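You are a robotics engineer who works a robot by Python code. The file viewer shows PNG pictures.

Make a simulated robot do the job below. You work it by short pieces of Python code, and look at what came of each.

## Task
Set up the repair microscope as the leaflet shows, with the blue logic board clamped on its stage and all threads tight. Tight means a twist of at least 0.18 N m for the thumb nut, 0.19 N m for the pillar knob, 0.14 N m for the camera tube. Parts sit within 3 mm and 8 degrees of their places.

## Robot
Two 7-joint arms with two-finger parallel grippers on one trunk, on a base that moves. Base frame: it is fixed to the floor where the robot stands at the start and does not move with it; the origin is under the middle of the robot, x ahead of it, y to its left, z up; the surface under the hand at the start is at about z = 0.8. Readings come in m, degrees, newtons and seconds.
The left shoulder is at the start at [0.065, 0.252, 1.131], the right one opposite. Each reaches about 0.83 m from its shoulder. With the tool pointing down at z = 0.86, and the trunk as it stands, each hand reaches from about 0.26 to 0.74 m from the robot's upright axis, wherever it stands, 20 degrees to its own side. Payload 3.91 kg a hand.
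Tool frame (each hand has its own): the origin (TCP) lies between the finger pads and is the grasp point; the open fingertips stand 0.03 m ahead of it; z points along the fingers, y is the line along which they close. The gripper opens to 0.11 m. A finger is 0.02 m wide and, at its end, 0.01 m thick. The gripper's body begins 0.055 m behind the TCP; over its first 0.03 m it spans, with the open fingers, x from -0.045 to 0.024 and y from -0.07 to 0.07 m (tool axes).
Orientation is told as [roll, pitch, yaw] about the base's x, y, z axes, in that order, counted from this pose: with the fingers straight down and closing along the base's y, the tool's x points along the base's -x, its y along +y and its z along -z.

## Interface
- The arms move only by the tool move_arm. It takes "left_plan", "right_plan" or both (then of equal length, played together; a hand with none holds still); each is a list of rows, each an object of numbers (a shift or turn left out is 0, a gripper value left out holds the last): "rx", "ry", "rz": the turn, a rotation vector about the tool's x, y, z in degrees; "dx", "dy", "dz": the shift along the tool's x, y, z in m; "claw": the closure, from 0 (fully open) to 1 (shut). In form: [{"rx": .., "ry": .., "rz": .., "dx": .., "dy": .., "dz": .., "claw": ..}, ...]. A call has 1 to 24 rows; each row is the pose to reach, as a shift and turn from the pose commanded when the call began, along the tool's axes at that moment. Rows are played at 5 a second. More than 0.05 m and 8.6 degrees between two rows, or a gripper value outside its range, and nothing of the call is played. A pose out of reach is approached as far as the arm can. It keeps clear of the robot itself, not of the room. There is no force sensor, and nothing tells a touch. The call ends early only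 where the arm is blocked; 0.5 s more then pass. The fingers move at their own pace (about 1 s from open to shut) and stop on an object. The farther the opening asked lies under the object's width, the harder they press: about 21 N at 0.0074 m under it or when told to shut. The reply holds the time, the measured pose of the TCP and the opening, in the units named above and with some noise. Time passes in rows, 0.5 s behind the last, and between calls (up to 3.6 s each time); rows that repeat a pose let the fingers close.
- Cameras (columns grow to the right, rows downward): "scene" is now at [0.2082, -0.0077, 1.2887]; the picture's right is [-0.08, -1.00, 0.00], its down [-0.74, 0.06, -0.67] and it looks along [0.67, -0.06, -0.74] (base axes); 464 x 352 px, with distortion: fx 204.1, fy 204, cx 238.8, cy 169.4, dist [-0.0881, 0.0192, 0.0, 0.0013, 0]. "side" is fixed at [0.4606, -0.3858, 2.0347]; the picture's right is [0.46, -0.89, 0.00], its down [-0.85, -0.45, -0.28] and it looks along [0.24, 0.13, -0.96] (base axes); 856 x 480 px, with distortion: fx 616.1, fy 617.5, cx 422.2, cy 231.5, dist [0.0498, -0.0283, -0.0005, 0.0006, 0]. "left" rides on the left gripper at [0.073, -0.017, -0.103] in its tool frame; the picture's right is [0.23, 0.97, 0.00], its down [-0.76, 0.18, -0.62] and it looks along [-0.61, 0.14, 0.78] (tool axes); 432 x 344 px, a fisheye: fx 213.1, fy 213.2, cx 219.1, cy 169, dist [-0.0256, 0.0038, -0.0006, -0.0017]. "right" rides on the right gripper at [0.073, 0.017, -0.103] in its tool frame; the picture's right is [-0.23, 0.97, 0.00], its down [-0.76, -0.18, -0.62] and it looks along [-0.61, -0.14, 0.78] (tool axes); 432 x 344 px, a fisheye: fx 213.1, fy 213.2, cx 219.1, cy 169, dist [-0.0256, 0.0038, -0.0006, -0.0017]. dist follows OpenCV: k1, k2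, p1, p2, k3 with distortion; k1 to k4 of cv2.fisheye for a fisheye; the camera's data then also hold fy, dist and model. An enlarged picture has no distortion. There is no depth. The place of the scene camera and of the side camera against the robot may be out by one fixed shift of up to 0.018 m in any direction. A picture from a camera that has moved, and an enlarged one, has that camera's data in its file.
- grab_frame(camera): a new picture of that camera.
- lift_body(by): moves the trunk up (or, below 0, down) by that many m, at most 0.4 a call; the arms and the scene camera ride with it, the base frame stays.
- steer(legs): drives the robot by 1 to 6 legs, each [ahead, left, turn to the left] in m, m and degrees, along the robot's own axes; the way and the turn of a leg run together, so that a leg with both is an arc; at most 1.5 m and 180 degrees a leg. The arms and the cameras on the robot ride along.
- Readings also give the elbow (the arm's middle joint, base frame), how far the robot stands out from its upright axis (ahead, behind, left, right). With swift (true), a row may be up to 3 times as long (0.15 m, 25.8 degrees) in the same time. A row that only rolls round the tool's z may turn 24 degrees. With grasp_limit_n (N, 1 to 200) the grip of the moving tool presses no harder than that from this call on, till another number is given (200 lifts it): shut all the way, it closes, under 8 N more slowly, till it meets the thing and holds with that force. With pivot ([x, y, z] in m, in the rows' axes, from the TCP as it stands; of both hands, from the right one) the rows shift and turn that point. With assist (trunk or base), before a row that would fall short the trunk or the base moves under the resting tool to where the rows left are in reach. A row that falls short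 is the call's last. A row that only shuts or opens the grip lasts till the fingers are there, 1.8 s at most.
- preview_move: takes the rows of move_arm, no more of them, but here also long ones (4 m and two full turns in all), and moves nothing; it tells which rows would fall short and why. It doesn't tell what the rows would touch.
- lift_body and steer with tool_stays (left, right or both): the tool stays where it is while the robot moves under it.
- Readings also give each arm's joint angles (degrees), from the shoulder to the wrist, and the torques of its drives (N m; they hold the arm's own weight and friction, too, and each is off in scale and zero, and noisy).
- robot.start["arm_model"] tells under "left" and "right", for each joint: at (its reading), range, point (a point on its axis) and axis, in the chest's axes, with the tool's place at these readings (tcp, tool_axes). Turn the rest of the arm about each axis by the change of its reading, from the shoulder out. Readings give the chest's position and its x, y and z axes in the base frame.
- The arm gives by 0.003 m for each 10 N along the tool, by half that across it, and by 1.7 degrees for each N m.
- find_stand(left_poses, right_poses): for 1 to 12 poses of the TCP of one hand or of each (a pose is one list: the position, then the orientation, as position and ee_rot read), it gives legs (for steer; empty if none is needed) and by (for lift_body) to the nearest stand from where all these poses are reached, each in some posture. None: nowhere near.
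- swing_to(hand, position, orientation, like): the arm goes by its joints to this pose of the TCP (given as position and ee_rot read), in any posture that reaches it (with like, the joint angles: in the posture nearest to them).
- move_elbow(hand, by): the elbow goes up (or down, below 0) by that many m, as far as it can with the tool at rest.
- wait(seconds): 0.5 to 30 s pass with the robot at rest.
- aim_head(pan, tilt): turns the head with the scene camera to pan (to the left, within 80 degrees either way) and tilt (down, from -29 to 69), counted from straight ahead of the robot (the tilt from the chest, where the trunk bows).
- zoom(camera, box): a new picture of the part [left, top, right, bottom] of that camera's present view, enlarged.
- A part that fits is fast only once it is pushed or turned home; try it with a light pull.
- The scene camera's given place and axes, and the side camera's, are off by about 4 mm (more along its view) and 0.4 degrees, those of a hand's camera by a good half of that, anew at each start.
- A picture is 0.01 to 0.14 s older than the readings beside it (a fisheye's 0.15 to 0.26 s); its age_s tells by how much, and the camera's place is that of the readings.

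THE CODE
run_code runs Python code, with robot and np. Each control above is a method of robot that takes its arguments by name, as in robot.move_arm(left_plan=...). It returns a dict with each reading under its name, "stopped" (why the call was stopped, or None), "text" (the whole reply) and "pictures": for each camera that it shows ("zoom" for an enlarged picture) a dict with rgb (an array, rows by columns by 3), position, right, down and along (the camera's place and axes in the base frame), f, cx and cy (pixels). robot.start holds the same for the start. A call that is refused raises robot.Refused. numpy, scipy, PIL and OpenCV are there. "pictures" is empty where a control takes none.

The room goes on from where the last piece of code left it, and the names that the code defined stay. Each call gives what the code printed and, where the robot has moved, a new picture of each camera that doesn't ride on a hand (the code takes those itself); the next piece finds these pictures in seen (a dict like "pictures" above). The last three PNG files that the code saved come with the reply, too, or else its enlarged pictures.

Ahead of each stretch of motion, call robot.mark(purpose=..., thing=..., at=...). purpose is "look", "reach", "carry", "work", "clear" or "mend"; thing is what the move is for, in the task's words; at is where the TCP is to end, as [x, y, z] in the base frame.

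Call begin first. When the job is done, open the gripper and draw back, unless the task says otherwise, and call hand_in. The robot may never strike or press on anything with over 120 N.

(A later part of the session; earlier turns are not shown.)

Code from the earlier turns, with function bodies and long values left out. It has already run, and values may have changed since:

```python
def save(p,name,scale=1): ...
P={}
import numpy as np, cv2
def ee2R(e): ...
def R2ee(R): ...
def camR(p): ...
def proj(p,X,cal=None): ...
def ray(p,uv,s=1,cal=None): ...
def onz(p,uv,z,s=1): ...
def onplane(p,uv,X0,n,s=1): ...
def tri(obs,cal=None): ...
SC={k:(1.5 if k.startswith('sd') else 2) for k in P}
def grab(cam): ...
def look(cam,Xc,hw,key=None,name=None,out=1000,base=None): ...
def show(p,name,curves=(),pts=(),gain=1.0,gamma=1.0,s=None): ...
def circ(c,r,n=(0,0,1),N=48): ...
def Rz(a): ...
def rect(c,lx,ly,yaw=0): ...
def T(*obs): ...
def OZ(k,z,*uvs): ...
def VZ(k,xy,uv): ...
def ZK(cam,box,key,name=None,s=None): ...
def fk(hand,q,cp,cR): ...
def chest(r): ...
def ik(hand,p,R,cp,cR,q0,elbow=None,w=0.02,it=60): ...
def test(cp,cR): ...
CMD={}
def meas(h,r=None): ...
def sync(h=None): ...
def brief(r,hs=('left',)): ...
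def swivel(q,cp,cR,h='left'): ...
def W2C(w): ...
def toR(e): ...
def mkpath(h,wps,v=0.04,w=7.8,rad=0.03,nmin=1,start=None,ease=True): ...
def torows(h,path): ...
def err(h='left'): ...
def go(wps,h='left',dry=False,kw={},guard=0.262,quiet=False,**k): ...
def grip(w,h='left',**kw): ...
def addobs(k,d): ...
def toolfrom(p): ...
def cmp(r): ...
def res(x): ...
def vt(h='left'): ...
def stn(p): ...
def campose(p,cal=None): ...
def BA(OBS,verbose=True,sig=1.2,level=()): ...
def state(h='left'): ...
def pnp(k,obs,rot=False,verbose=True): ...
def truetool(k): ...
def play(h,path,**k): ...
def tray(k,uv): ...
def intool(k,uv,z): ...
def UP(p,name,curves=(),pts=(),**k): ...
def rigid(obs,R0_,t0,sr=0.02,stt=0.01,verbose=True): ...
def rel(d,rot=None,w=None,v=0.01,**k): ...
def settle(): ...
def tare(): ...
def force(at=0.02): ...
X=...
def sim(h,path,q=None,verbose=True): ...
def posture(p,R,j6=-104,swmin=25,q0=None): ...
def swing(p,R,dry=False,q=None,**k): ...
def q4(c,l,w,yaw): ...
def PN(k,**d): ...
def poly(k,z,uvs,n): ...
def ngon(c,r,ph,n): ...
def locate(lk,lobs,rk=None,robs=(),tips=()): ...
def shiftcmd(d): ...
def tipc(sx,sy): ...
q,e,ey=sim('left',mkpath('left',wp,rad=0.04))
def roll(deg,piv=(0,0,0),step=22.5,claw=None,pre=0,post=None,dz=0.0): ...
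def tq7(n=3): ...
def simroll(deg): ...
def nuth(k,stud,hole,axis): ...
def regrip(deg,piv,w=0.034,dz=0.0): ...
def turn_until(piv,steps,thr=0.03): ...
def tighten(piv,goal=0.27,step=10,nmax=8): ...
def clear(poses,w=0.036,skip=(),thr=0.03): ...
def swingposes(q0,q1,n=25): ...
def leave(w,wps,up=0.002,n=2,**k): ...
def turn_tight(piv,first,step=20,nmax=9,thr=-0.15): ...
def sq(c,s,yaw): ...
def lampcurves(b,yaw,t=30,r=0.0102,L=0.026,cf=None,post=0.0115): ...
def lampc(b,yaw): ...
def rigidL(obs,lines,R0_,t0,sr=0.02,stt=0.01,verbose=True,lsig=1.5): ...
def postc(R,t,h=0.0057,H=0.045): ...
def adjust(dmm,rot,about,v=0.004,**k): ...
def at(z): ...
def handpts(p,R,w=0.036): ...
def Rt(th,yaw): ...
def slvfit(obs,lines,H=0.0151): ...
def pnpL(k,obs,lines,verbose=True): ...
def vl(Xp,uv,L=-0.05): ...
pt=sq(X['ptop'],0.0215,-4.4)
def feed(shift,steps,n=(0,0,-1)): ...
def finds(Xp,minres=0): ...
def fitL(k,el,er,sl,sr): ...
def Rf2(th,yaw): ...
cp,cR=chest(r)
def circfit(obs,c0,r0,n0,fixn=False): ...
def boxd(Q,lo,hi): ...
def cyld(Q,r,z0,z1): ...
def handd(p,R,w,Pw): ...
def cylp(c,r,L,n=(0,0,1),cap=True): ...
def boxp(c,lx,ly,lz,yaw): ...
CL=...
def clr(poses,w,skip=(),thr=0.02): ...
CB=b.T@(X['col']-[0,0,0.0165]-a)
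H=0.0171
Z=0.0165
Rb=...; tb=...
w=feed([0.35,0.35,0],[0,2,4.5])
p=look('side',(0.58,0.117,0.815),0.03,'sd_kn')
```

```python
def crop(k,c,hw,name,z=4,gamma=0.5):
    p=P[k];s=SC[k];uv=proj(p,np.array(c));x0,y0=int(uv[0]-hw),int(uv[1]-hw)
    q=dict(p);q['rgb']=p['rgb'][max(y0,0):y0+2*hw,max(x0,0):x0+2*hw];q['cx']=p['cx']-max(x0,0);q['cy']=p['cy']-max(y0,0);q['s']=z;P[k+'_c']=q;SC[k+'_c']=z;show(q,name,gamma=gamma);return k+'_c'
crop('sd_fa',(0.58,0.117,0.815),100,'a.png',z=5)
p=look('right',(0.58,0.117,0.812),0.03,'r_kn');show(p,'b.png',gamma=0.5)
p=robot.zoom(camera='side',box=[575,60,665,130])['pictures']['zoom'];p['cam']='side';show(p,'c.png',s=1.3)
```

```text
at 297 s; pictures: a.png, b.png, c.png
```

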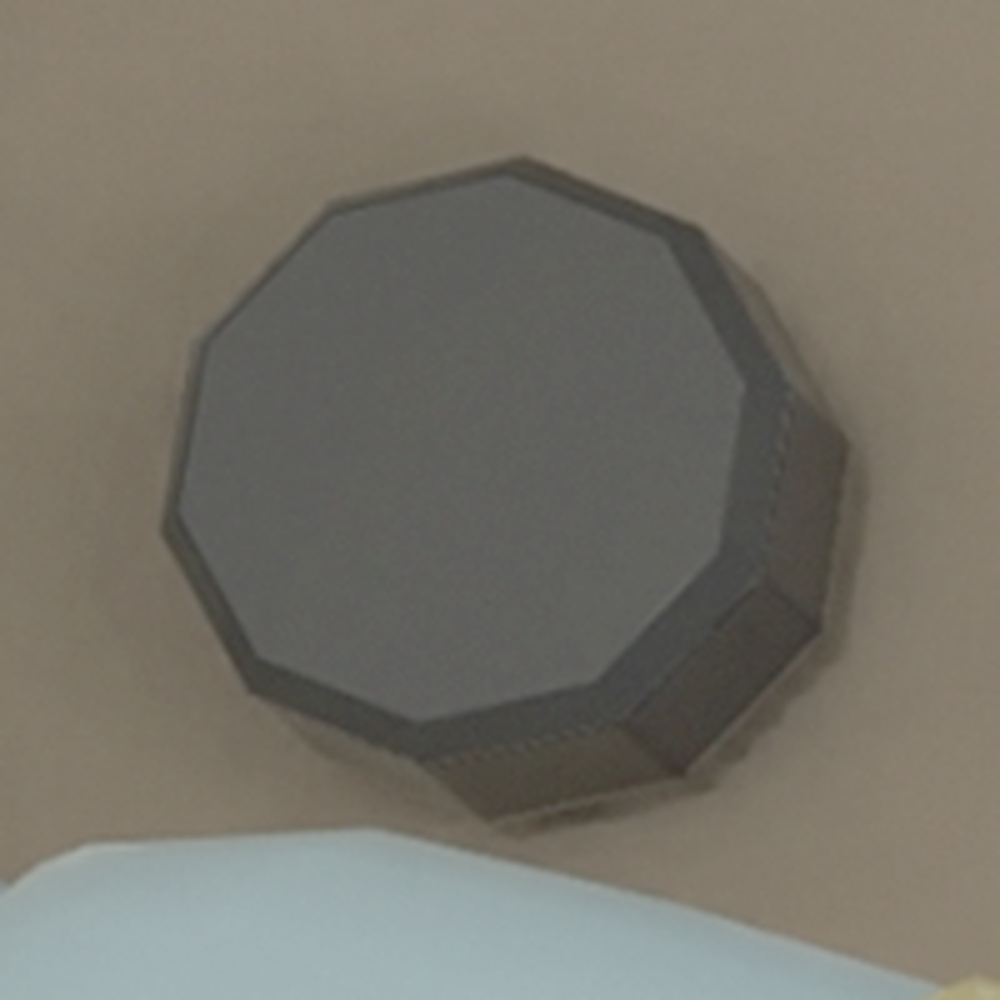

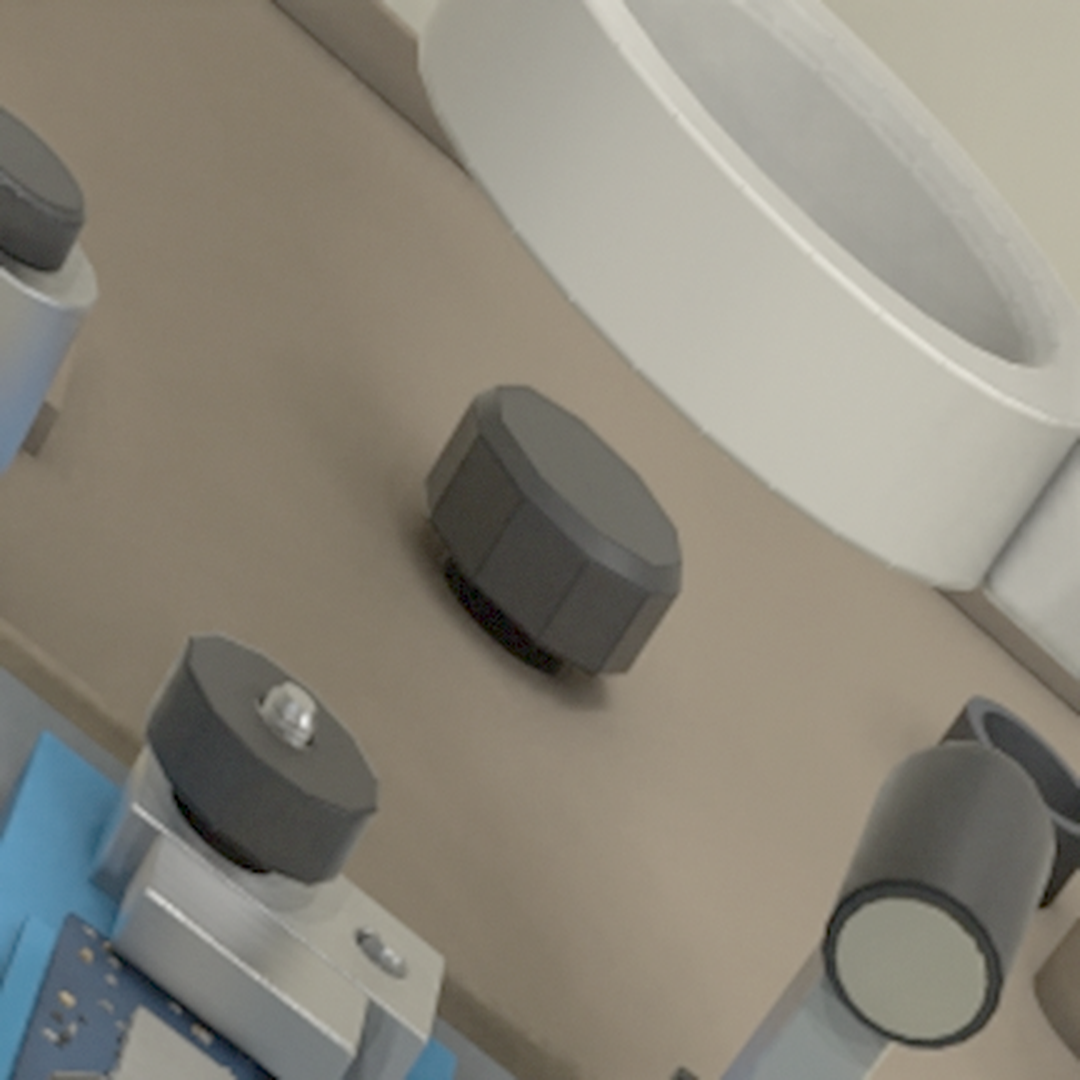

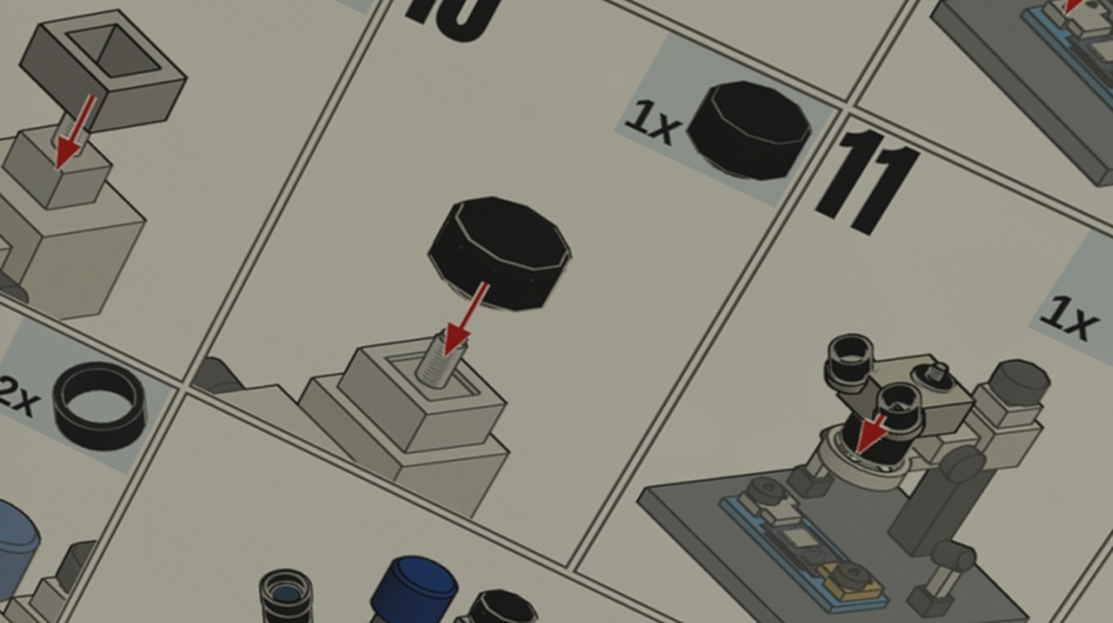

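```python
PN('r_kn',pLL=(295,697),pLS=(385,947))
cs=[(510,175),(667,237),(745,383),(722,552),(598,680),(420,722),(258,657),(180,510),(207,343),(332,215)];cc=np.mean(cs,0)
kt=T(('sd_fa_c',*cc),('r_kn',590,477));c=OZ('sd_fa_c',kt[2],*cs);kc=c.mean(0)
a=np.degrees(np.arctan2(c[:,1]-kc[1],c[:,0]-kc[0]));print(kc,np.linalg.norm(c-kc,axis=1).mean(),(a%36).round(1))
print('outer r',[np.linalg.norm(v[:2]-kc[:2]).round(4) for v in OZ('sd_fa_c',kt[2]-0.003,(520,155),(700,230),(160,527),(250,692))])
print('rim bottom',VZ('r_kn',kc+0.0185*np.array([0,-1,0]),(510,610)))
X['knob']=kc
CL['collar']=boxp([0.6401,-0.165,0.9805],0.0345,0.0345,0.0175,-4.4)
R=ee2R([0,0,90]);pz=np.array([0.6401,-0.165,1.02])
for yaw in(90,100):
    q,e,a_,el=ik('left',pz,ee2R([0,0,yaw]),cp,cR,[70,30,-70,108,70,-104,160]);print(q.round(),el.round(3))
```

```text
pnp r_kn [ 0.87 -0.01 -0.56] [-0.   -0.01 -0.01] res [-0.6  0.6  0.6 -0.6]
[0.5812 0.1176 0.8239] [0.27 0.27]
[0.581  0.1177 0.8239] 0.017854469352052798 [23.2 23.4 23.2 23.4 24.2 23.7 23.  22.9 23.6 23.9]
outer r [np.float64(0.0199), np.float64(0.0196), np.float64(0.02), np.float64(0.0198)]
rim bottom (0.8081, 2.87)
[  76.   28.  -66.  106.   72. -106.  160.] [0.512 0.105 1.134]
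[  75.   28.  -65.  106.   71. -107.  170.] [0.511 0.104 1.13 ]
at 297 s; pictures: none, as the robot has not moved
```

```python
gk=np.array([kc[0],kc[1],0.838]);p0,R=CMD['left']
path=leave(0.05,[(p0+[-0.005,0,0.045],None),((0.63,-0.06,1.035),Rf2(15,50)),((0.60,0.05,0.97),[0,0,-70]),(gk+[0,0,0.05],[0,0,-14]),(gk+[0,0,0.036],[0,0,-12.6],None,0.01)],up=0.003,rad=0.025,w=8.3)
q,e,ey=sim('left',path);clr(path[2:],None)
if ey[:,1].max()<0.255:
    robot.mark(purpose='reach',thing='pillar knob',at=[float(v) for v in gk])
    play('left',path);settle();state()
    p=look('left',kc,0.04,'l_d1');show(p,'a.png',[ngon(kc,0.01785,10,23.4)] if False else [circ(kc,0.01785)],gamma=0.6)
    p=look('right',X['ptop']+[0,0,0.0],0.035,'r_d1');show(p,'b.png',gamma=0.6)
    p=look('side',X['ptop'],0.025,'sd_d1');show(p,'c.png',[pt],pts=[X['stud']],gamma=0.8)
```

```text
Traceback (most recent call last):
  File "code191", line 3, in <module>
    path=leave(0.05,[(p0+[-0.005,0,0.045],None),((0.63,-0.06,1.035),Rf2(15,50)),((0.60,0.05,0.97),[0,0,-70]),(gk+[0,0,0.05],[0,0,-14]),(gk+[0,0,0.036],[0,0,-12.6],None,0.01)],up=0.003,rad=0.025,w=8.3)
TypeError: leave() got multiple values for argument 'w'
at 297 s; pictures: none, as the robot has not moved
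```

```python
def leave(wd,wps,up=0.002,n=2,**k):
    p0,R=CMD['left'];p1=p0+[0,0,up];wps=[tuple(x) for x in wps]
    if len(wps[0])<3 or wps[0][2] is None: wps[0]=(wps[0][0],wps[0][1],wd)+tuple(wps[0][3:])
    return [(p1,R,W2C(wd))]*n+mkpath('left',wps,start=(p1,R),**k)
path=leave(0.05,[(p0+[-0.005,0,0.045],None),((0.63,-0.06,1.035),Rf2(15,50)),((0.60,0.05,0.97),[0,0,-70]),(gk+[0,0,0.05],[0,0,-14]),(gk+[0,0,0.036],[0,0,-12.6],None,0.01)],up=0.003,rad=0.025,w=8.3)
q,e,ey=sim('left',path);o=clr(path[2:],None)
if ey[:,1].max()<0.255 and min([v[0] for v in o.values()]+[9])>4:
    robot.mark(purpose='reach',thing='pillar knob',at=[float(v) for v in gk])
    play('left',path);settle();state()
    p=look('left',kc,0.04,'l_d1');show(p,'a.png',[circ(kc,0.01785)],gamma=0.6)
    p=look('right',X['ptop']+[0,0,0.0],0.035,'r_d1');show(p,'b.png',gamma=0.6)
    p=look('side',X['ptop'],0.025,'sd_d1');show(p,'c.png',[pt],pts=[X['stud']],gamma=0.8)
```

```text
sim left rows 27 err 0.0000 elbow ymax 0.277 zmin 1.155 end [0.331 0.275 1.155] q [ 53.  70. -66. 108.  69. -75.  25.] j6 -106..-75 j7 -97..25 j2min 38
clr {'pillar': (9.3, 'finger', 3), 'collar': (9.9, 'finger', 0)}
at 297 s; pictures: none, as the robot has not moved
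```

```python
pathA=leave(0.05,[(p0+[-0.005,0,0.045],None),((0.625,-0.11,1.06),Rf2(24,12))],up=0.003,rad=0.02,w=8.3)
qA,_,_=sim('left',pathA);clr(pathA[2:],None)
hk=gk+[0,0,0.042]
q2,e,elb=posture(hk,ee2R([0,0,-12.6]));print(q2.round(),elb.round(3))
ps=swingposes(qA,q2);o=clr(ps,0.05,thr=0.05,skip=('floor',));print(np.array([p+R_[:,2]*.03 for p,R_ in ps[::3]]).round(3))
print([float(fk('left',qA+(q2-qA)*s,cp,cR)[2][3][1].round(3)) for s in np.linspace(0,1,9)])
```

```text
sim left rows 7 err 0.0000 elbow ymax 0.173 zmin 1.157 end [0.488 0.173 1.19 ] q [  86.   42.  -77.  128.   59. -100.  -88.] j6 -100..-89 j7 -97..-88 j2min 38
clr {'pillar': (14.3, 'finger', 0), 'collar': (7.6, 'finger', 0)}
[  18.   46.  -10.  109.   48. -103.    8.] [0.29  0.206 1.018]
clr {'pillar': (31.3, 'finger', 2), 'collar': (39.0, 'finger', 5), 'knob': (27.5, 'finger', 24)}
[[ 0.637 -0.107  1.033]
 [ 0.644 -0.103  1.019]
 [ 0.649 -0.091  1.003]
 [ 0.652 -0.072  0.983]
 [ 0.651 -0.045  0.959]
 [ 0.645 -0.012  0.933]
 [ 0.632  0.027  0.905]
 [ 0.611  0.071  0.876]
 [ 0.581  0.118  0.85 ]]
[0.173, 0.176, 0.18, 0.184, 0.188, 0.192, 0.197, 0.201, 0.206]
at 297 s; pictures: none, as the robot has not moved
```

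```python
robot.mark(purpose='clear',thing='collar',at=[0.625,-0.11,1.06])
play('left',pathA,quiet=True)
robot.mark(purpose='reach',thing='pillar knob',at=[float(v) for v in gk])
swing(hk,[0,0,-12.6],q=q2);settle();state()
p=look('left',kc,0.04,'l_d1');show(p,'a.png',[circ(kc,0.01785)],gamma=0.6)
p=look('right',X['ptop']+[0,0,0.0],0.035,'r_d1');show(p,'b.png',gamma=0.6)
p=look('side',X['ptop'],0.025,'sd_d1');show(p,'c.png',[pt],pts=[X['stud']],gamma=0.8)
```

```text
swing q [  18.   46.  -10.  109.   48. -103.    9.] err 0.0000 sw 53 elbow [0.29  0.206 1.018] ymax 0.206
left t 302.2 pos [0.581, 0.1179, 0.8802] rot [0.1, 0.0, -12.8] w 0.0496 
  q [18.1, 46.7, -11.0, 109.2, 48.5, -102.6, 8.9] tq [6.11, 9.67, 6.08, 4.5, 0.26, 0.16, 0.17] elb [0.2932, 0.2102, 1.0232]
  err mm [0.02 0.23 0.2 ] deg [ 0.1  -0.02 -0.2 ]
cam-cmd [ 0.5 -1.3 -1.2] [ 0.07 -0.04 -0.04] read-cmd [ 0.3 -0.3  0.4]
at 303 s; pictures: scene, side, a.png, b.png, c.png
```

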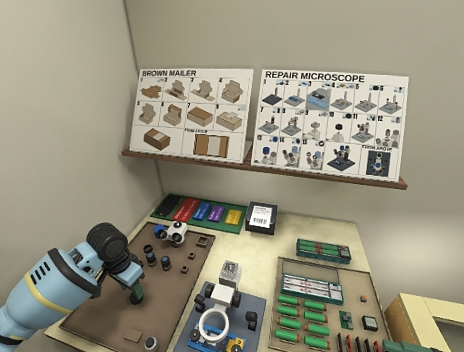

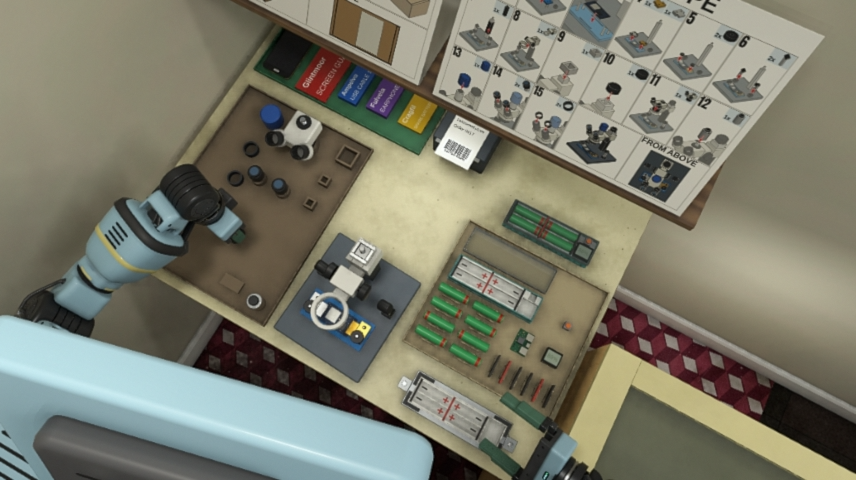

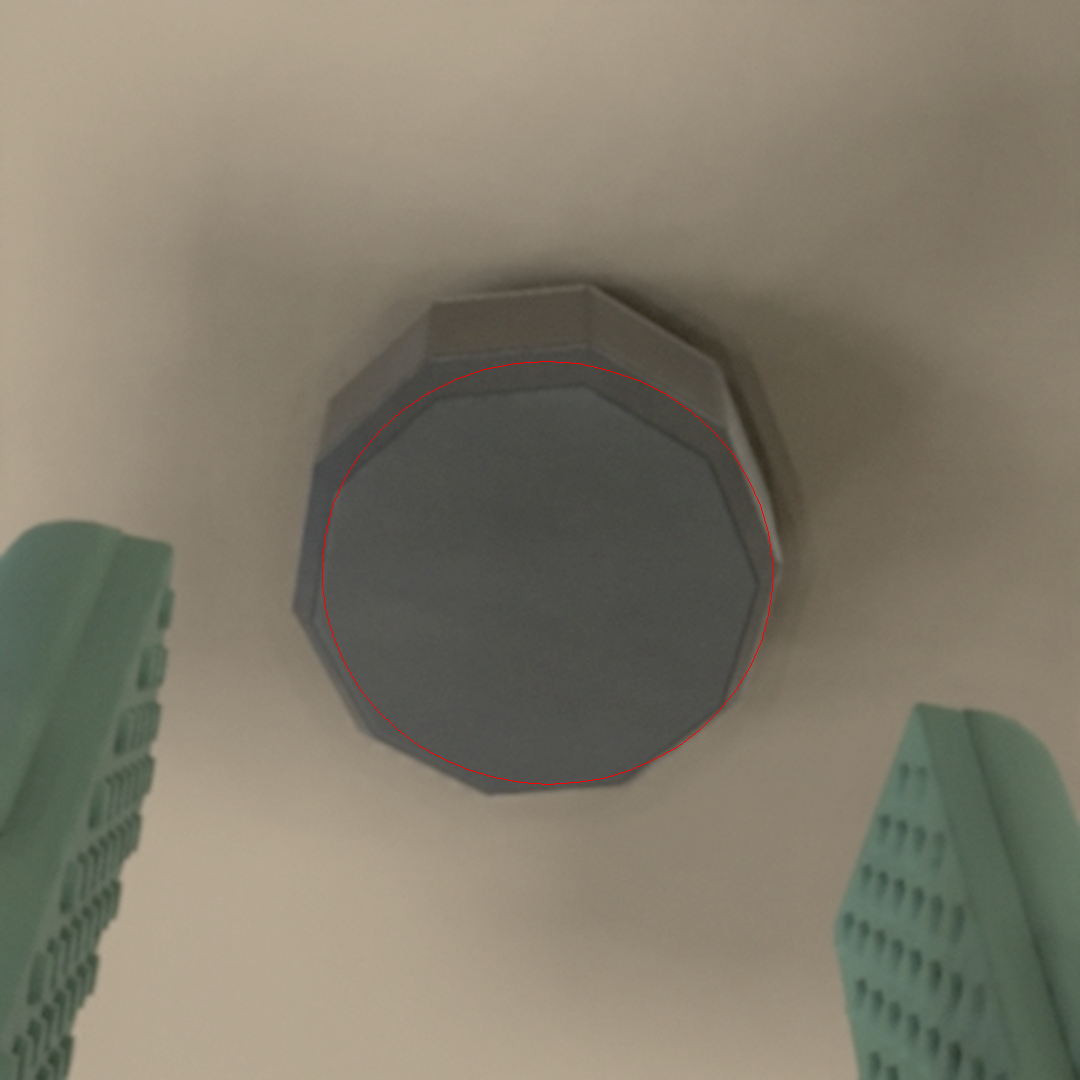

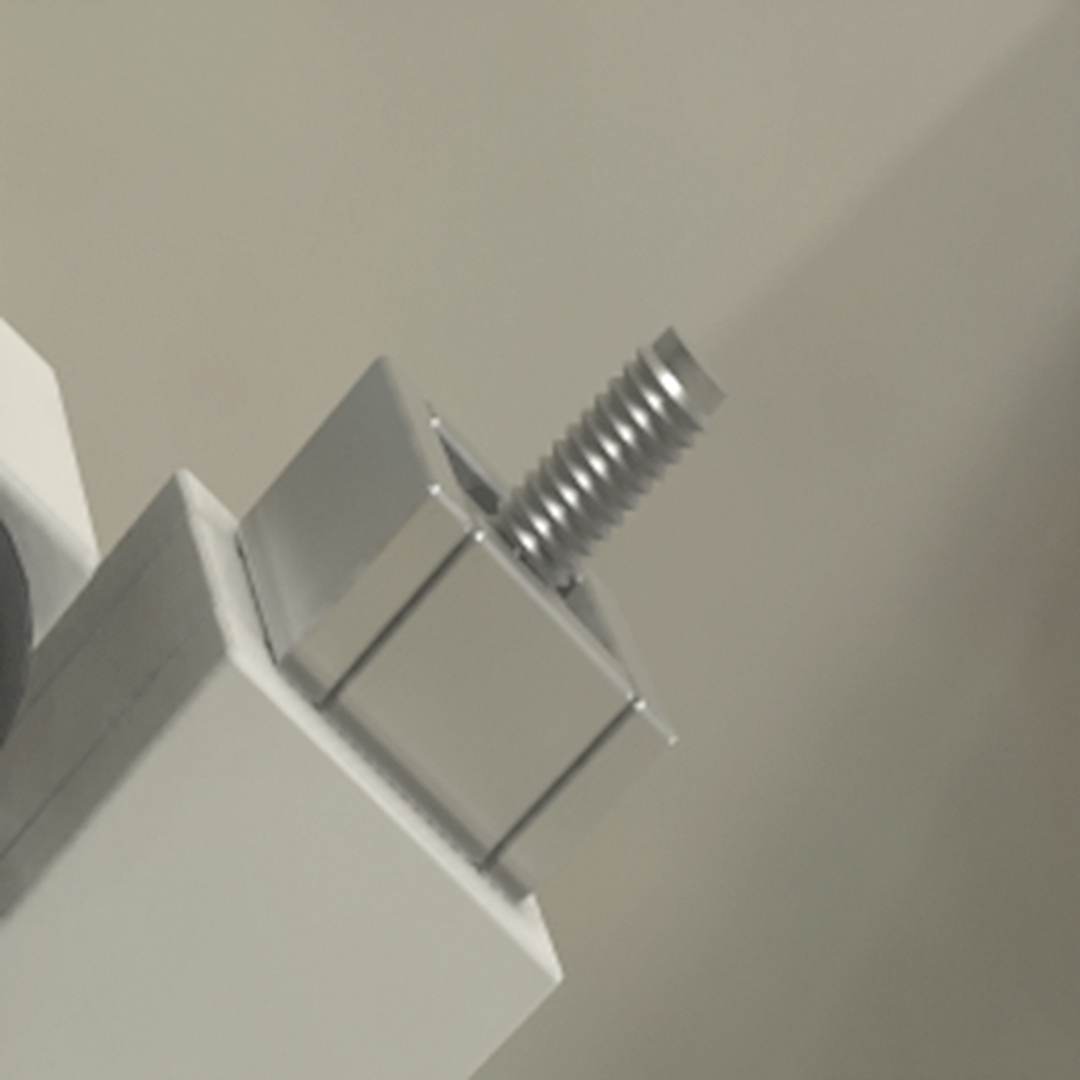

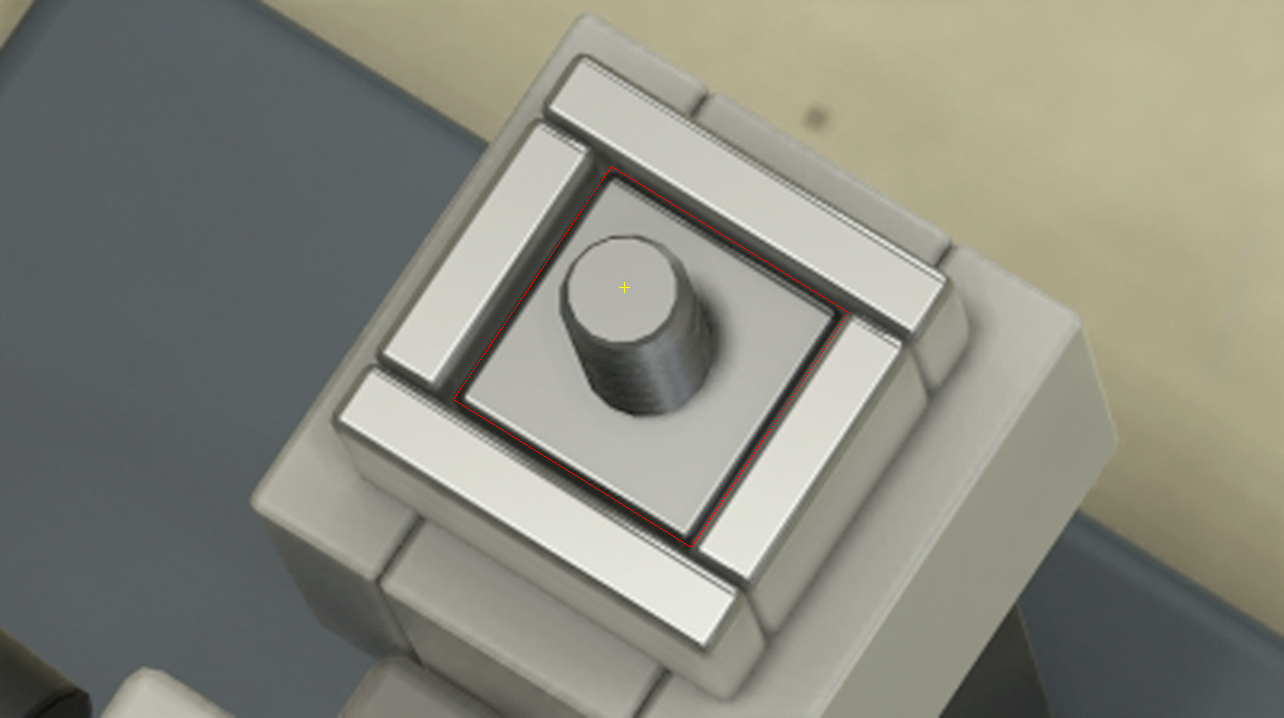

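```python
uv=[(440,398),(585,385),(708,457),(758,580),(722,707),(622,783),(490,795),(372,733),(314,622),(338,492)]
c=OZ('l_d1',kc[2],*uv);m=c.mean(0);an=np.degrees(np.arctan2(c[:,1]-m[1],c[:,0]-m[0]));print(m,np.linalg.norm(c-m,axis=1).mean(),(an%36).round(1))
ide=np.round((an-23.4)/36)*36+23.4
d=locate('l_d1',[(kc+0.01785*np.array([np.cos(np.radians(t)),np.sin(np.radians(t)),0]),v) for t,v in zip(ide,uv)])
pnpL('r_d1',[(X['stud'],(698,362))],[])
for n,su,ru in[('cFR',(707,655),(432,492)),('cBR',(952,280),(675,745)),('cFL',(330,420),(383,353))]: X[n]=T(('sd_d1',*su),('r_d1',*ru))
X['cBL']=OZ('sd_d1',X['cFR'][2],(582,51))[0]
for n,su,ru in[('kBR',(1080,315),(563,978)),('kFL',(248,503),(181,467))]: X[n]=T(('sd_d1',*su),('r_d1',*ru))
shiftcmd(d)
go([(gk+[0,0,0.02],[0,0,-12.6],None,0.012),(gk,None,None,0.01)])
tare();grip(0.0);force();settle()
p=look('left',kc,0.03,'l_d2');show(p,'a.png',gamma=0.6)
```

```text
[0.5823 0.1166 0.8239] 0.017861393630728275 [23.1 23.5 24.  24.4 23.  23.8 23.3 22.7 23.8 23.1]
true tool [0.5802 0.1174 0.8788] minus cmd [-0.75 -0.31 -1.22] adj [-1.3  1.   0. ] res [-0.6  0.5  0.  -0.7 -0.   0.2 -0.   0.7  0.9  0.5  1.7  0.2 -0.8 -0.7 -0.1  0.4 -1.   1.6  0.2 -0.2 -0.7 -1.8 -0.3]
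pnp r_d1 [ 0.25 -0.18 -0.75] res [-0.  0.]
[ 0.6218 -0.1805  0.9807] [0.24 0.24]
[ 0.6555 -0.1828  0.9812] [0.18 0.18]
[ 0.6243 -0.1467  0.9811] [0.17 0.17]
[ 0.6608 -0.1894  0.9636] [0.01 0.01]
[ 0.6187 -0.1403  0.9631] [0.23 0.23]
left t 304.0 pos [0.581, 0.1194, 0.8389] rot [0.2, 0.0, -12.8] w 0.0496 
  q [16.4, 45.0, -13.2, 104.5, 45.3, -96.9, 6.8] tq [5.26, 9.64, 6.36, 4.42, 0.3, 0.27, 0.15] elb [0.2845, 0.2018, 1.0148]
  err mm [0.02 1.73 0.9 ] deg [ 0.2  -0.04 -0.2 ]
left t 305.0 pos [0.581, 0.1194, 0.8389] rot [0.2, 0.0, -12.8] w 0.0391 
  q [16.4, 45.0, -13.2, 104.5, 45.3, -96.9, 6.8] tq [5.56, 9.99, 6.13, 4.43, 0.3, 0.2, 0.12] elb [0.2845, 0.2018, 1.0148]
  err mm [0.02 1.73 0.9 ] deg [ 0.2  -0.04 -0.2 ]
  hand pushes with F [-0.1  0.1  0.3] M [ 0.02  0.04 -0.03] dtq [ 0.3   0.35 -0.23  0.01  0.   -0.07 -0.03]
at 306 s; pictures: scene, side, a.png
```

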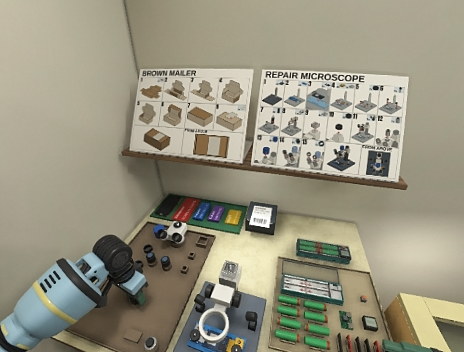

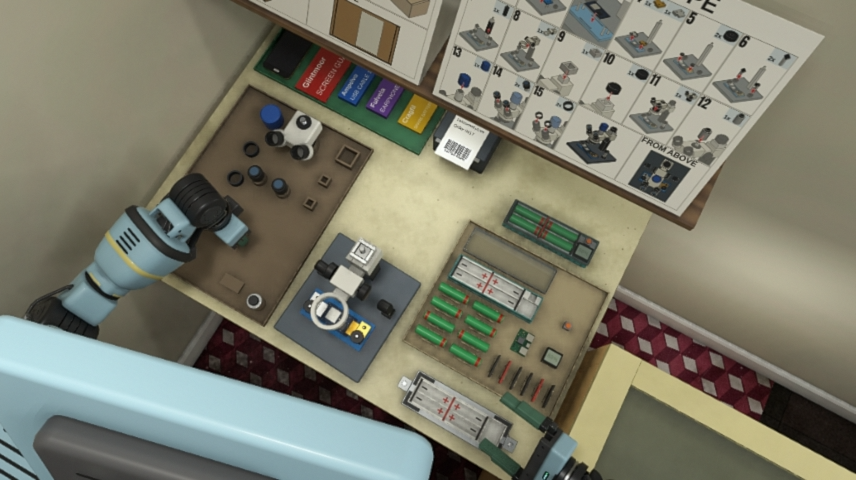

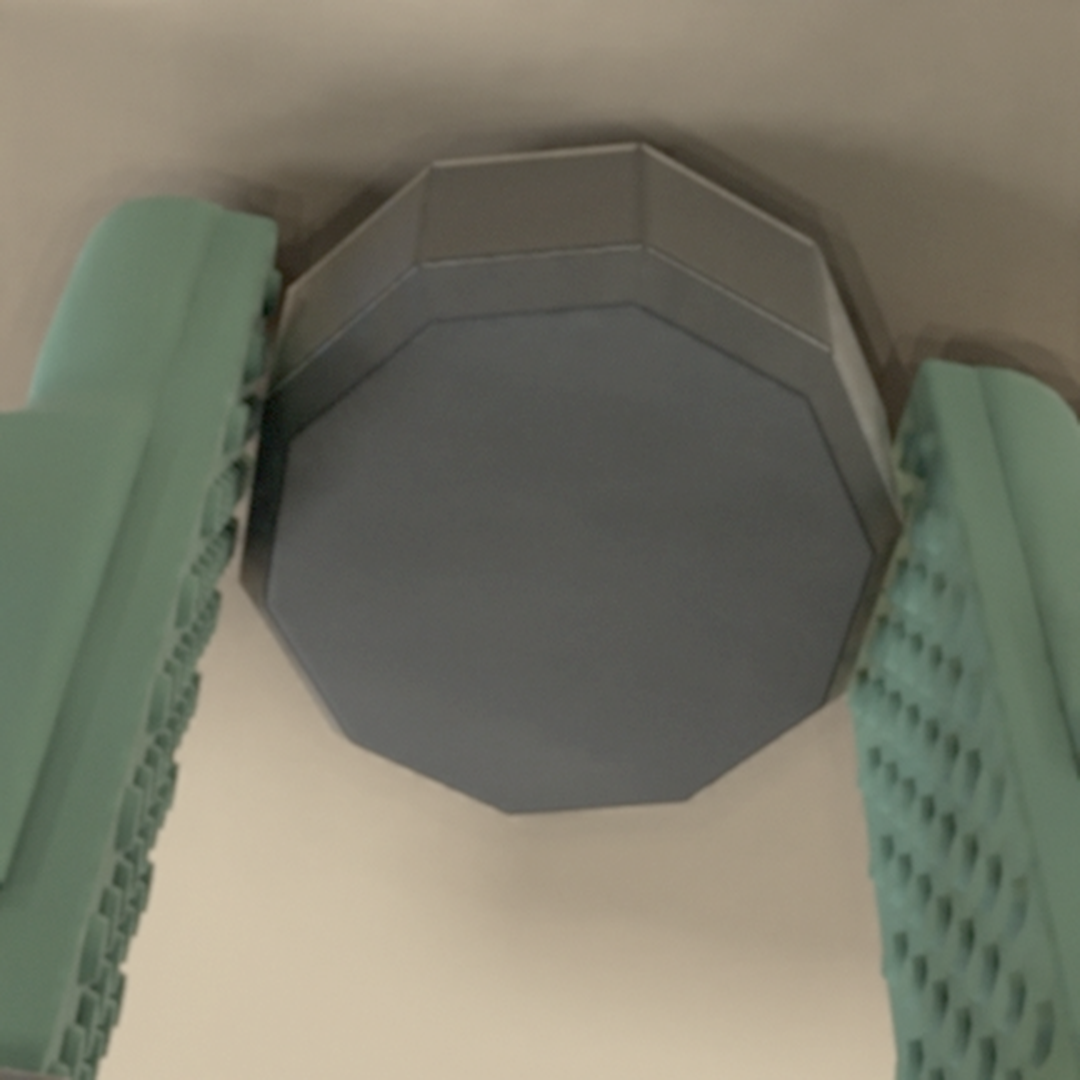

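```python
uv=[(433,322),(637,305),(808,398),(873,553),(824,707),(688,800),(510,814),(352,740),(268,603),(290,442)]
def intoolfit(k,uv,r,z0=0.015):
    z=z0
    for i in range(8):
        c=np.array([intool(k,v,z) for v in uv]);m=c.mean(0);rr=np.linalg.norm(c-m,axis=1).mean();z=(z+0.103)*r/rr-0.103
    print('in tool',m.round(4),'r spread',np.ptp(np.linalg.norm(c-m,axis=1)).round(4));return m
KT=intoolfit('l_d2',uv,0.01786);KB=KT+[0,0,0.0229]
Rp=ee2R([0,0,88]);hov=X['stud']+[0,0,0.004]-Rp@KB;p0=CMD['left'][0]
pc=mkpath('left',[(p0+[0,0,0.04],None,None,0.02),((0.61,0.03,1.01),[0,0,35]),(hov+[-0.003,0.04,0.014],[0,0,78]),(hov+[0,0,0.008],Rp),(hov,Rp,None,0.006)],rad=0.02,w=8.2)
q,e,ey=sim('left',pc);clr(pc,0.04,skip=('floor','knob'));print(np.array([p+R@KB for p,R,c in pc[-6:]]).round(3))
robot.mark(purpose='carry',thing='pillar knob',at=[float(v) for v in hov-[0,0,0.018]])
play('left',pc);settle();state()
lmk=[X[k] for k in('stud','cFR','cBR','cFL','cBL','kBR','kFL')]
p=look('left',X['stud']+[0,-0.005,-0.002],0.04,'l_d3');show(p,'a.png',pts=lmk,gamma=0.7)
p=look('right',X['stud']+[0,0,0.0],0.04,'r_d3');show(p,'b.png',pts=lmk,gamma=0.6)
```

```text
in tool [-0.0009  0.0001  0.0134] r spread 0.0002
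sim left rows 17 err 0.0000 elbow ymax 0.235 zmin 1.014 end [0.519 0.108 1.156] q [  81.   29.  -69.  106.   76. -105.  160.] j6 -106..-98 j7 7..160 j2min 29
clr {'pillar': (18.2, 'finger', 16)}
[[ 0.628 -0.069  1.001]
 [ 0.633 -0.097  1.009]
 [ 0.637 -0.126  1.015]
 [ 0.64  -0.158  1.012]
 [ 0.64  -0.165  1.006]
 [ 0.64  -0.165  1.003]]
left t 309.4 pos [0.6402, -0.1661, 1.0388] rot [-0.1, 0.1, 88.0] w 0.0391 
  q [84.0, 30.2, -73.2, 106.0, 78.6, -101.5, 160.6] tq [14.11, -0.25, 8.43, 1.09, 0.26, 0.25, 0.08] elb [0.5183, 0.1123, 1.173]
  err mm [ 0.06 -0.21 -0.73] deg [-0.1 -0.1  0. ]
cam-cmd [-0.1 -1.4 -1.6] [-0.19 -0.27  0.  ] read-cmd [ 0.3 -0.2 -0.5]
at 310 s; pictures: scene, side, a.png, b.png
```

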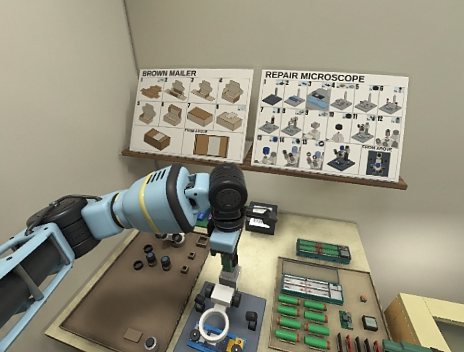

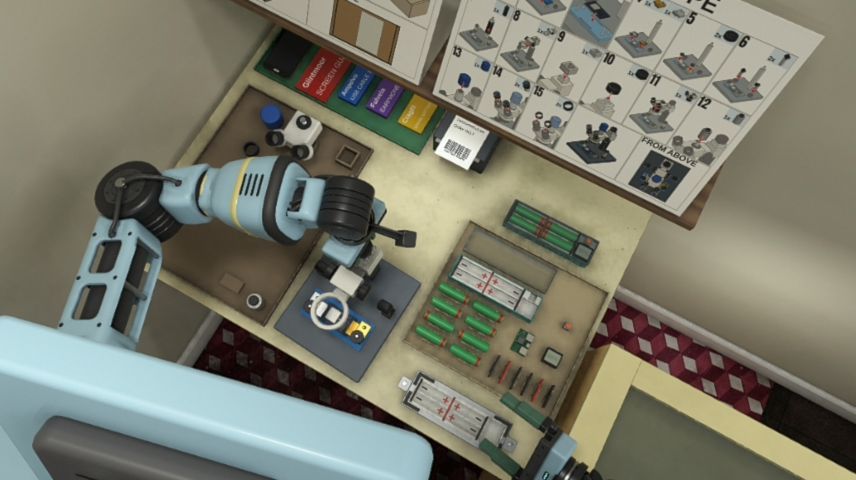

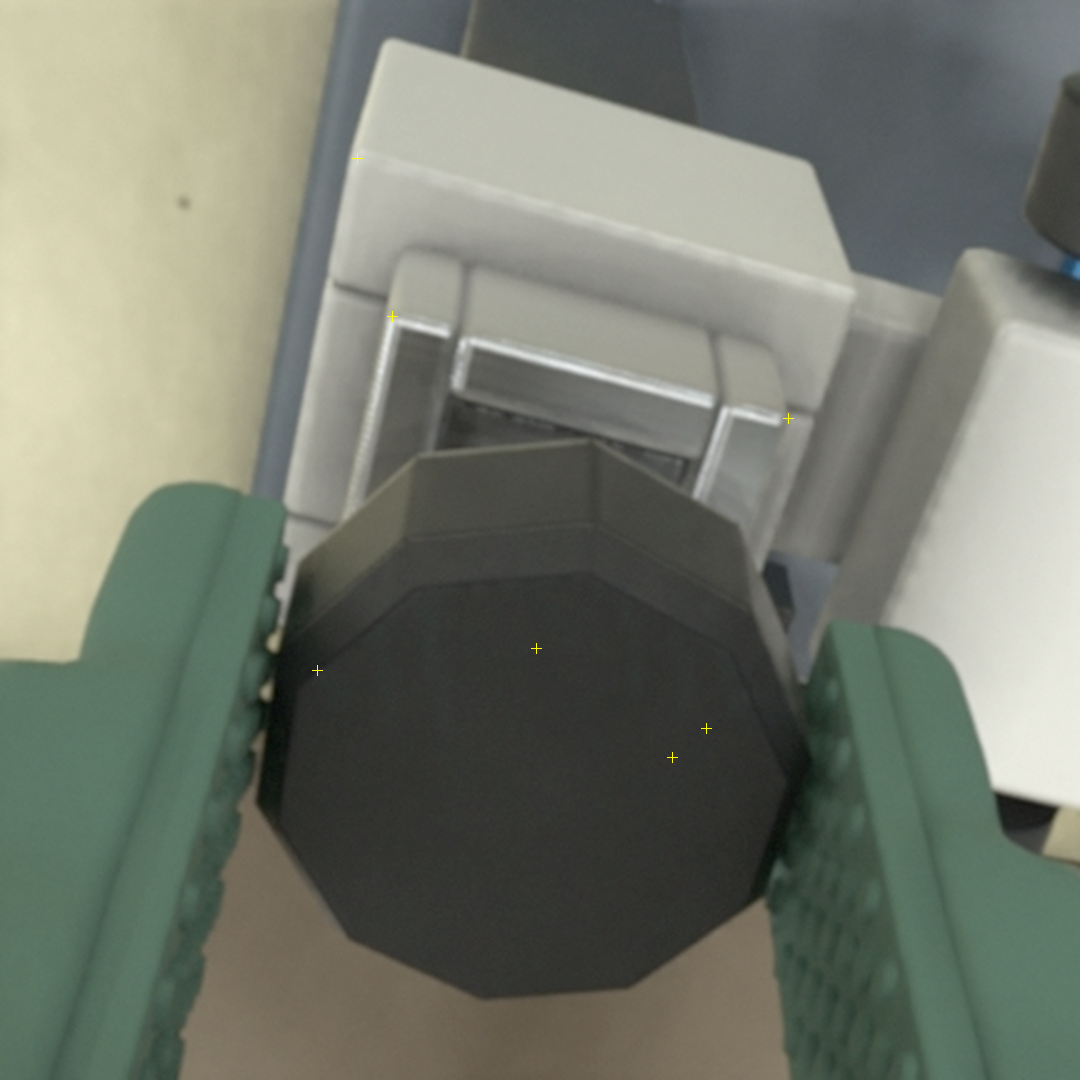

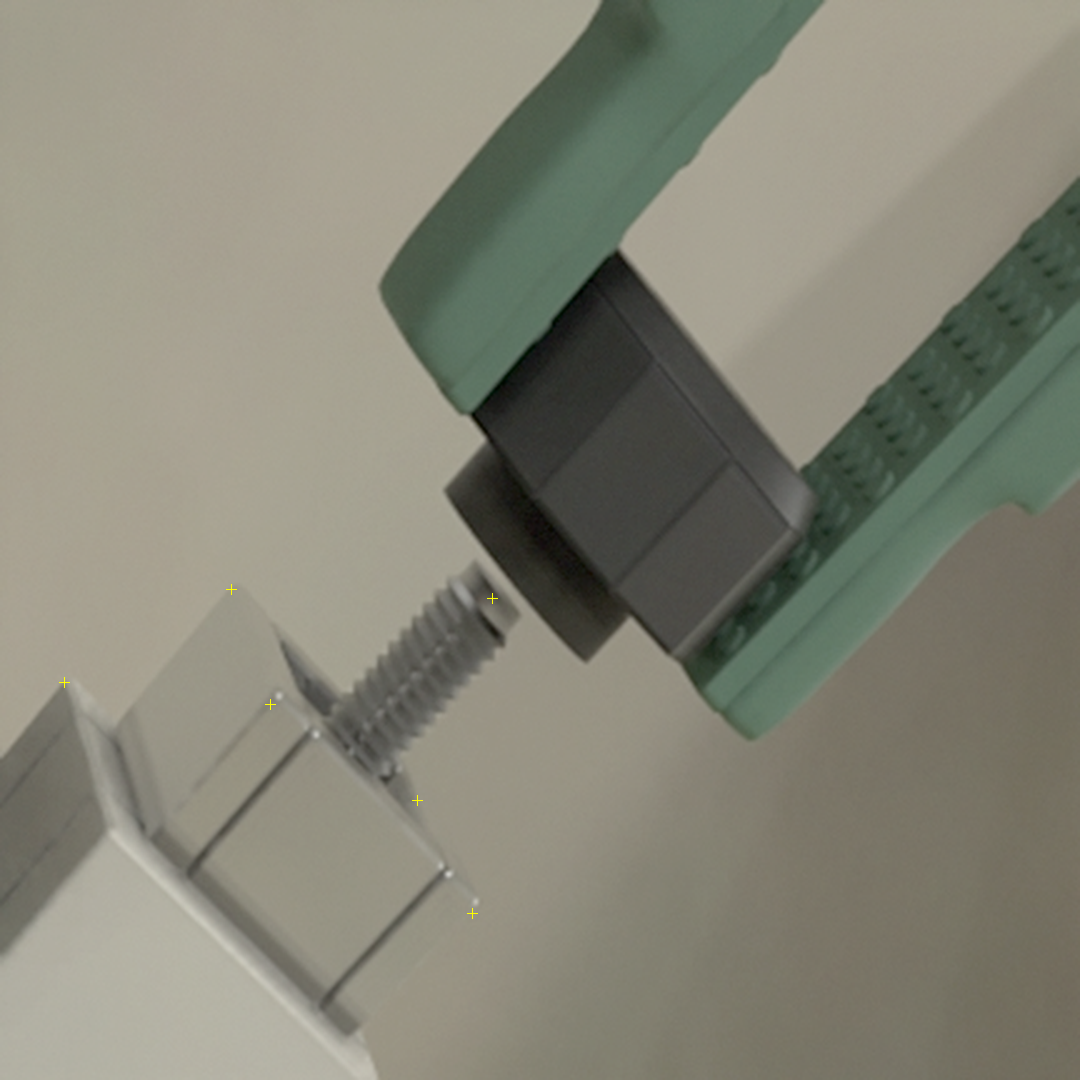

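```python
import inspect
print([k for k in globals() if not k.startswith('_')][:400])
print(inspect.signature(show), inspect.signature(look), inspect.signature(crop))
print(list(X.keys()))
d=locate('l_d3',[('cBR',(391,317)),('cFR',(786,414)),('kBR',(355,152))] if False else [(X['cBR'],(391,317)),(X['cFR'],(786,414)),(X['kBR'],(355,152))])
print(d)
```

```text
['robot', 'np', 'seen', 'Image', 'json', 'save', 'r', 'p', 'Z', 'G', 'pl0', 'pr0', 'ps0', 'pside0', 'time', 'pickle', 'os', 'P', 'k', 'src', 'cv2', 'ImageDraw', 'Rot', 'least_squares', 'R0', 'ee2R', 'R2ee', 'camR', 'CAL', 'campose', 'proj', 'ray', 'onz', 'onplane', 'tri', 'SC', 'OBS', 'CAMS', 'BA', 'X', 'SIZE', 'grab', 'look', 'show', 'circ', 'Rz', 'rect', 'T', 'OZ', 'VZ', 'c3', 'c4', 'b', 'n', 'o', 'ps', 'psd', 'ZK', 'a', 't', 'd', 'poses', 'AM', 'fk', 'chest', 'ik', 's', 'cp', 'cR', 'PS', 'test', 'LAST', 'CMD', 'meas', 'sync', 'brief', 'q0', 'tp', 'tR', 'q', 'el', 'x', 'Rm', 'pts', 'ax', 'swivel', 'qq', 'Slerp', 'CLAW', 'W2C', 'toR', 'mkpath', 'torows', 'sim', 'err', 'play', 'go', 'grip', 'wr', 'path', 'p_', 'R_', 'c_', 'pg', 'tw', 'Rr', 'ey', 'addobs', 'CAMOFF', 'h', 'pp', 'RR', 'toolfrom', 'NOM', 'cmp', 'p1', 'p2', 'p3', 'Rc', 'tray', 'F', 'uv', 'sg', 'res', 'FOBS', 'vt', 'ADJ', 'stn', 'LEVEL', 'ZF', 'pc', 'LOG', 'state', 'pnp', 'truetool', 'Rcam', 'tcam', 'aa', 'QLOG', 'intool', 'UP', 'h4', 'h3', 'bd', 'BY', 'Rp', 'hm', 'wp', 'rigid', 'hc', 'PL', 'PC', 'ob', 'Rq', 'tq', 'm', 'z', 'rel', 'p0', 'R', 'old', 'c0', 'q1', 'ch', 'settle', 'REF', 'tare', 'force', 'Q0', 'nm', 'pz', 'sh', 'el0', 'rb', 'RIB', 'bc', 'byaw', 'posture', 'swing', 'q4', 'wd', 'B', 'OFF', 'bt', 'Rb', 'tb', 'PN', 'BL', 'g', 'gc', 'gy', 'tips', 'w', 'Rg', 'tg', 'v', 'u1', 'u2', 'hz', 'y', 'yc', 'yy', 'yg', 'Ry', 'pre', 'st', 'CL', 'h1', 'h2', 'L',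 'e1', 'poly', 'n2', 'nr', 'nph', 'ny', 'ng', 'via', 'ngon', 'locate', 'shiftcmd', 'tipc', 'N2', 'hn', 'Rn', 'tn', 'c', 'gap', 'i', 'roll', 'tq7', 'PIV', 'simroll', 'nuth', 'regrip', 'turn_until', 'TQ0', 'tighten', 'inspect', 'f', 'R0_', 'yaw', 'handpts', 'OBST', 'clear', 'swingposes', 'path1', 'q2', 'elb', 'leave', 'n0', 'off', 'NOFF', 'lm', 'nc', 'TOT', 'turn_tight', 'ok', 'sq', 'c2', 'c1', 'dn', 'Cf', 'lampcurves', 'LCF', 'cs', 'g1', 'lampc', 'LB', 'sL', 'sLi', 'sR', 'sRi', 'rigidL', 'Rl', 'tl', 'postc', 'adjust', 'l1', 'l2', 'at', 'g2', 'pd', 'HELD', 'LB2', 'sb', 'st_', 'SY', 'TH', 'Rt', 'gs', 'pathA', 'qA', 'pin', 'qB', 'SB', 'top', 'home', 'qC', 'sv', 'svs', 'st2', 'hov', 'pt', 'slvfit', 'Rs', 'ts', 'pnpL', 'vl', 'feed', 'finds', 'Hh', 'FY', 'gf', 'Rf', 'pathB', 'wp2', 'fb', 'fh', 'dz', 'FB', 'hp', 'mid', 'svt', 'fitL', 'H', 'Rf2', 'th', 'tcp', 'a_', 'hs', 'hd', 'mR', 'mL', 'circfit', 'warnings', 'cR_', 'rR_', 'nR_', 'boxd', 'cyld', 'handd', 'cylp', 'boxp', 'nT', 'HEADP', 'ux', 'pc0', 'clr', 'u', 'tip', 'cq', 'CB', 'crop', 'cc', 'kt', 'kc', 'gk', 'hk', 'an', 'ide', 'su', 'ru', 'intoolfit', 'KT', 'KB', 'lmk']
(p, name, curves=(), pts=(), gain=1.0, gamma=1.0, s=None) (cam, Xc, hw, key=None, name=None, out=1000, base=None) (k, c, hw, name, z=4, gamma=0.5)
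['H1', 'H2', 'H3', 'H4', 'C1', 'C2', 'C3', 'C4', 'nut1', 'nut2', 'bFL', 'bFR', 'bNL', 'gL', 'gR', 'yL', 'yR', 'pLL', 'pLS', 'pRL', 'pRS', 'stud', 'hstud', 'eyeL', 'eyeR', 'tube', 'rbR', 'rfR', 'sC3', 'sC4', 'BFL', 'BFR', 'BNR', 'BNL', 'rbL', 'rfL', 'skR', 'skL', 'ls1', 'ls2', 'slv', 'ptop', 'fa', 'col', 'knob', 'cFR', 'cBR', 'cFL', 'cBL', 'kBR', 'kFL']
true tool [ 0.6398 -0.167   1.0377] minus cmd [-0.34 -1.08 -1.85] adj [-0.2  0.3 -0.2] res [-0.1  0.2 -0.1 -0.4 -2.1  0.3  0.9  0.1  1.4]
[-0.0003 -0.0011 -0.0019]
at 310 s; pictures: none, as the robot has not moved
```

```python
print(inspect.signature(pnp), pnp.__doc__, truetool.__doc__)
lob=[(X['cBR'],(391,317)),(X['cFR'],(786,414)),(X['kBR'],(355,152))]
rob=[(X['stud'],(499,588)),(X['cFR'],(277,698)),(X['cBR'],(478,905)),(X['cFL'],(238,581)),(X['kFL'],(71,673))]
d=locate('l_d3',lob,'r_d3',rob,tips=[(KB,(515,576))])
p,R=CMD['left']
print(d, 'knob bottom', p+d+R@KB, 'stud',X['stud'], KB)
show(P['r_d3'],'a.png',pts=[X['stud'],p+d+R@KB],gamma=0.6)
show(P['l_d3'],'b.png',pts=[X['stud'],p+d+R@KB],gamma=0.6)
```

```text
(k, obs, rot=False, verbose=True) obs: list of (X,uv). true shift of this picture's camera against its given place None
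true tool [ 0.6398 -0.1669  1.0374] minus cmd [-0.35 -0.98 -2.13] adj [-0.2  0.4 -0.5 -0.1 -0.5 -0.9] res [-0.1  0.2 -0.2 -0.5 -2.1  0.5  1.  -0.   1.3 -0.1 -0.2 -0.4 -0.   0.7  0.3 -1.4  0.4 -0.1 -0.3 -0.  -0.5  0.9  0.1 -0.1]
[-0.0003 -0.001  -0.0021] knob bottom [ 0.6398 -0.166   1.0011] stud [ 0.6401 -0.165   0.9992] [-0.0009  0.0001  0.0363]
at 310 s; pictures: a.png, b.png
```

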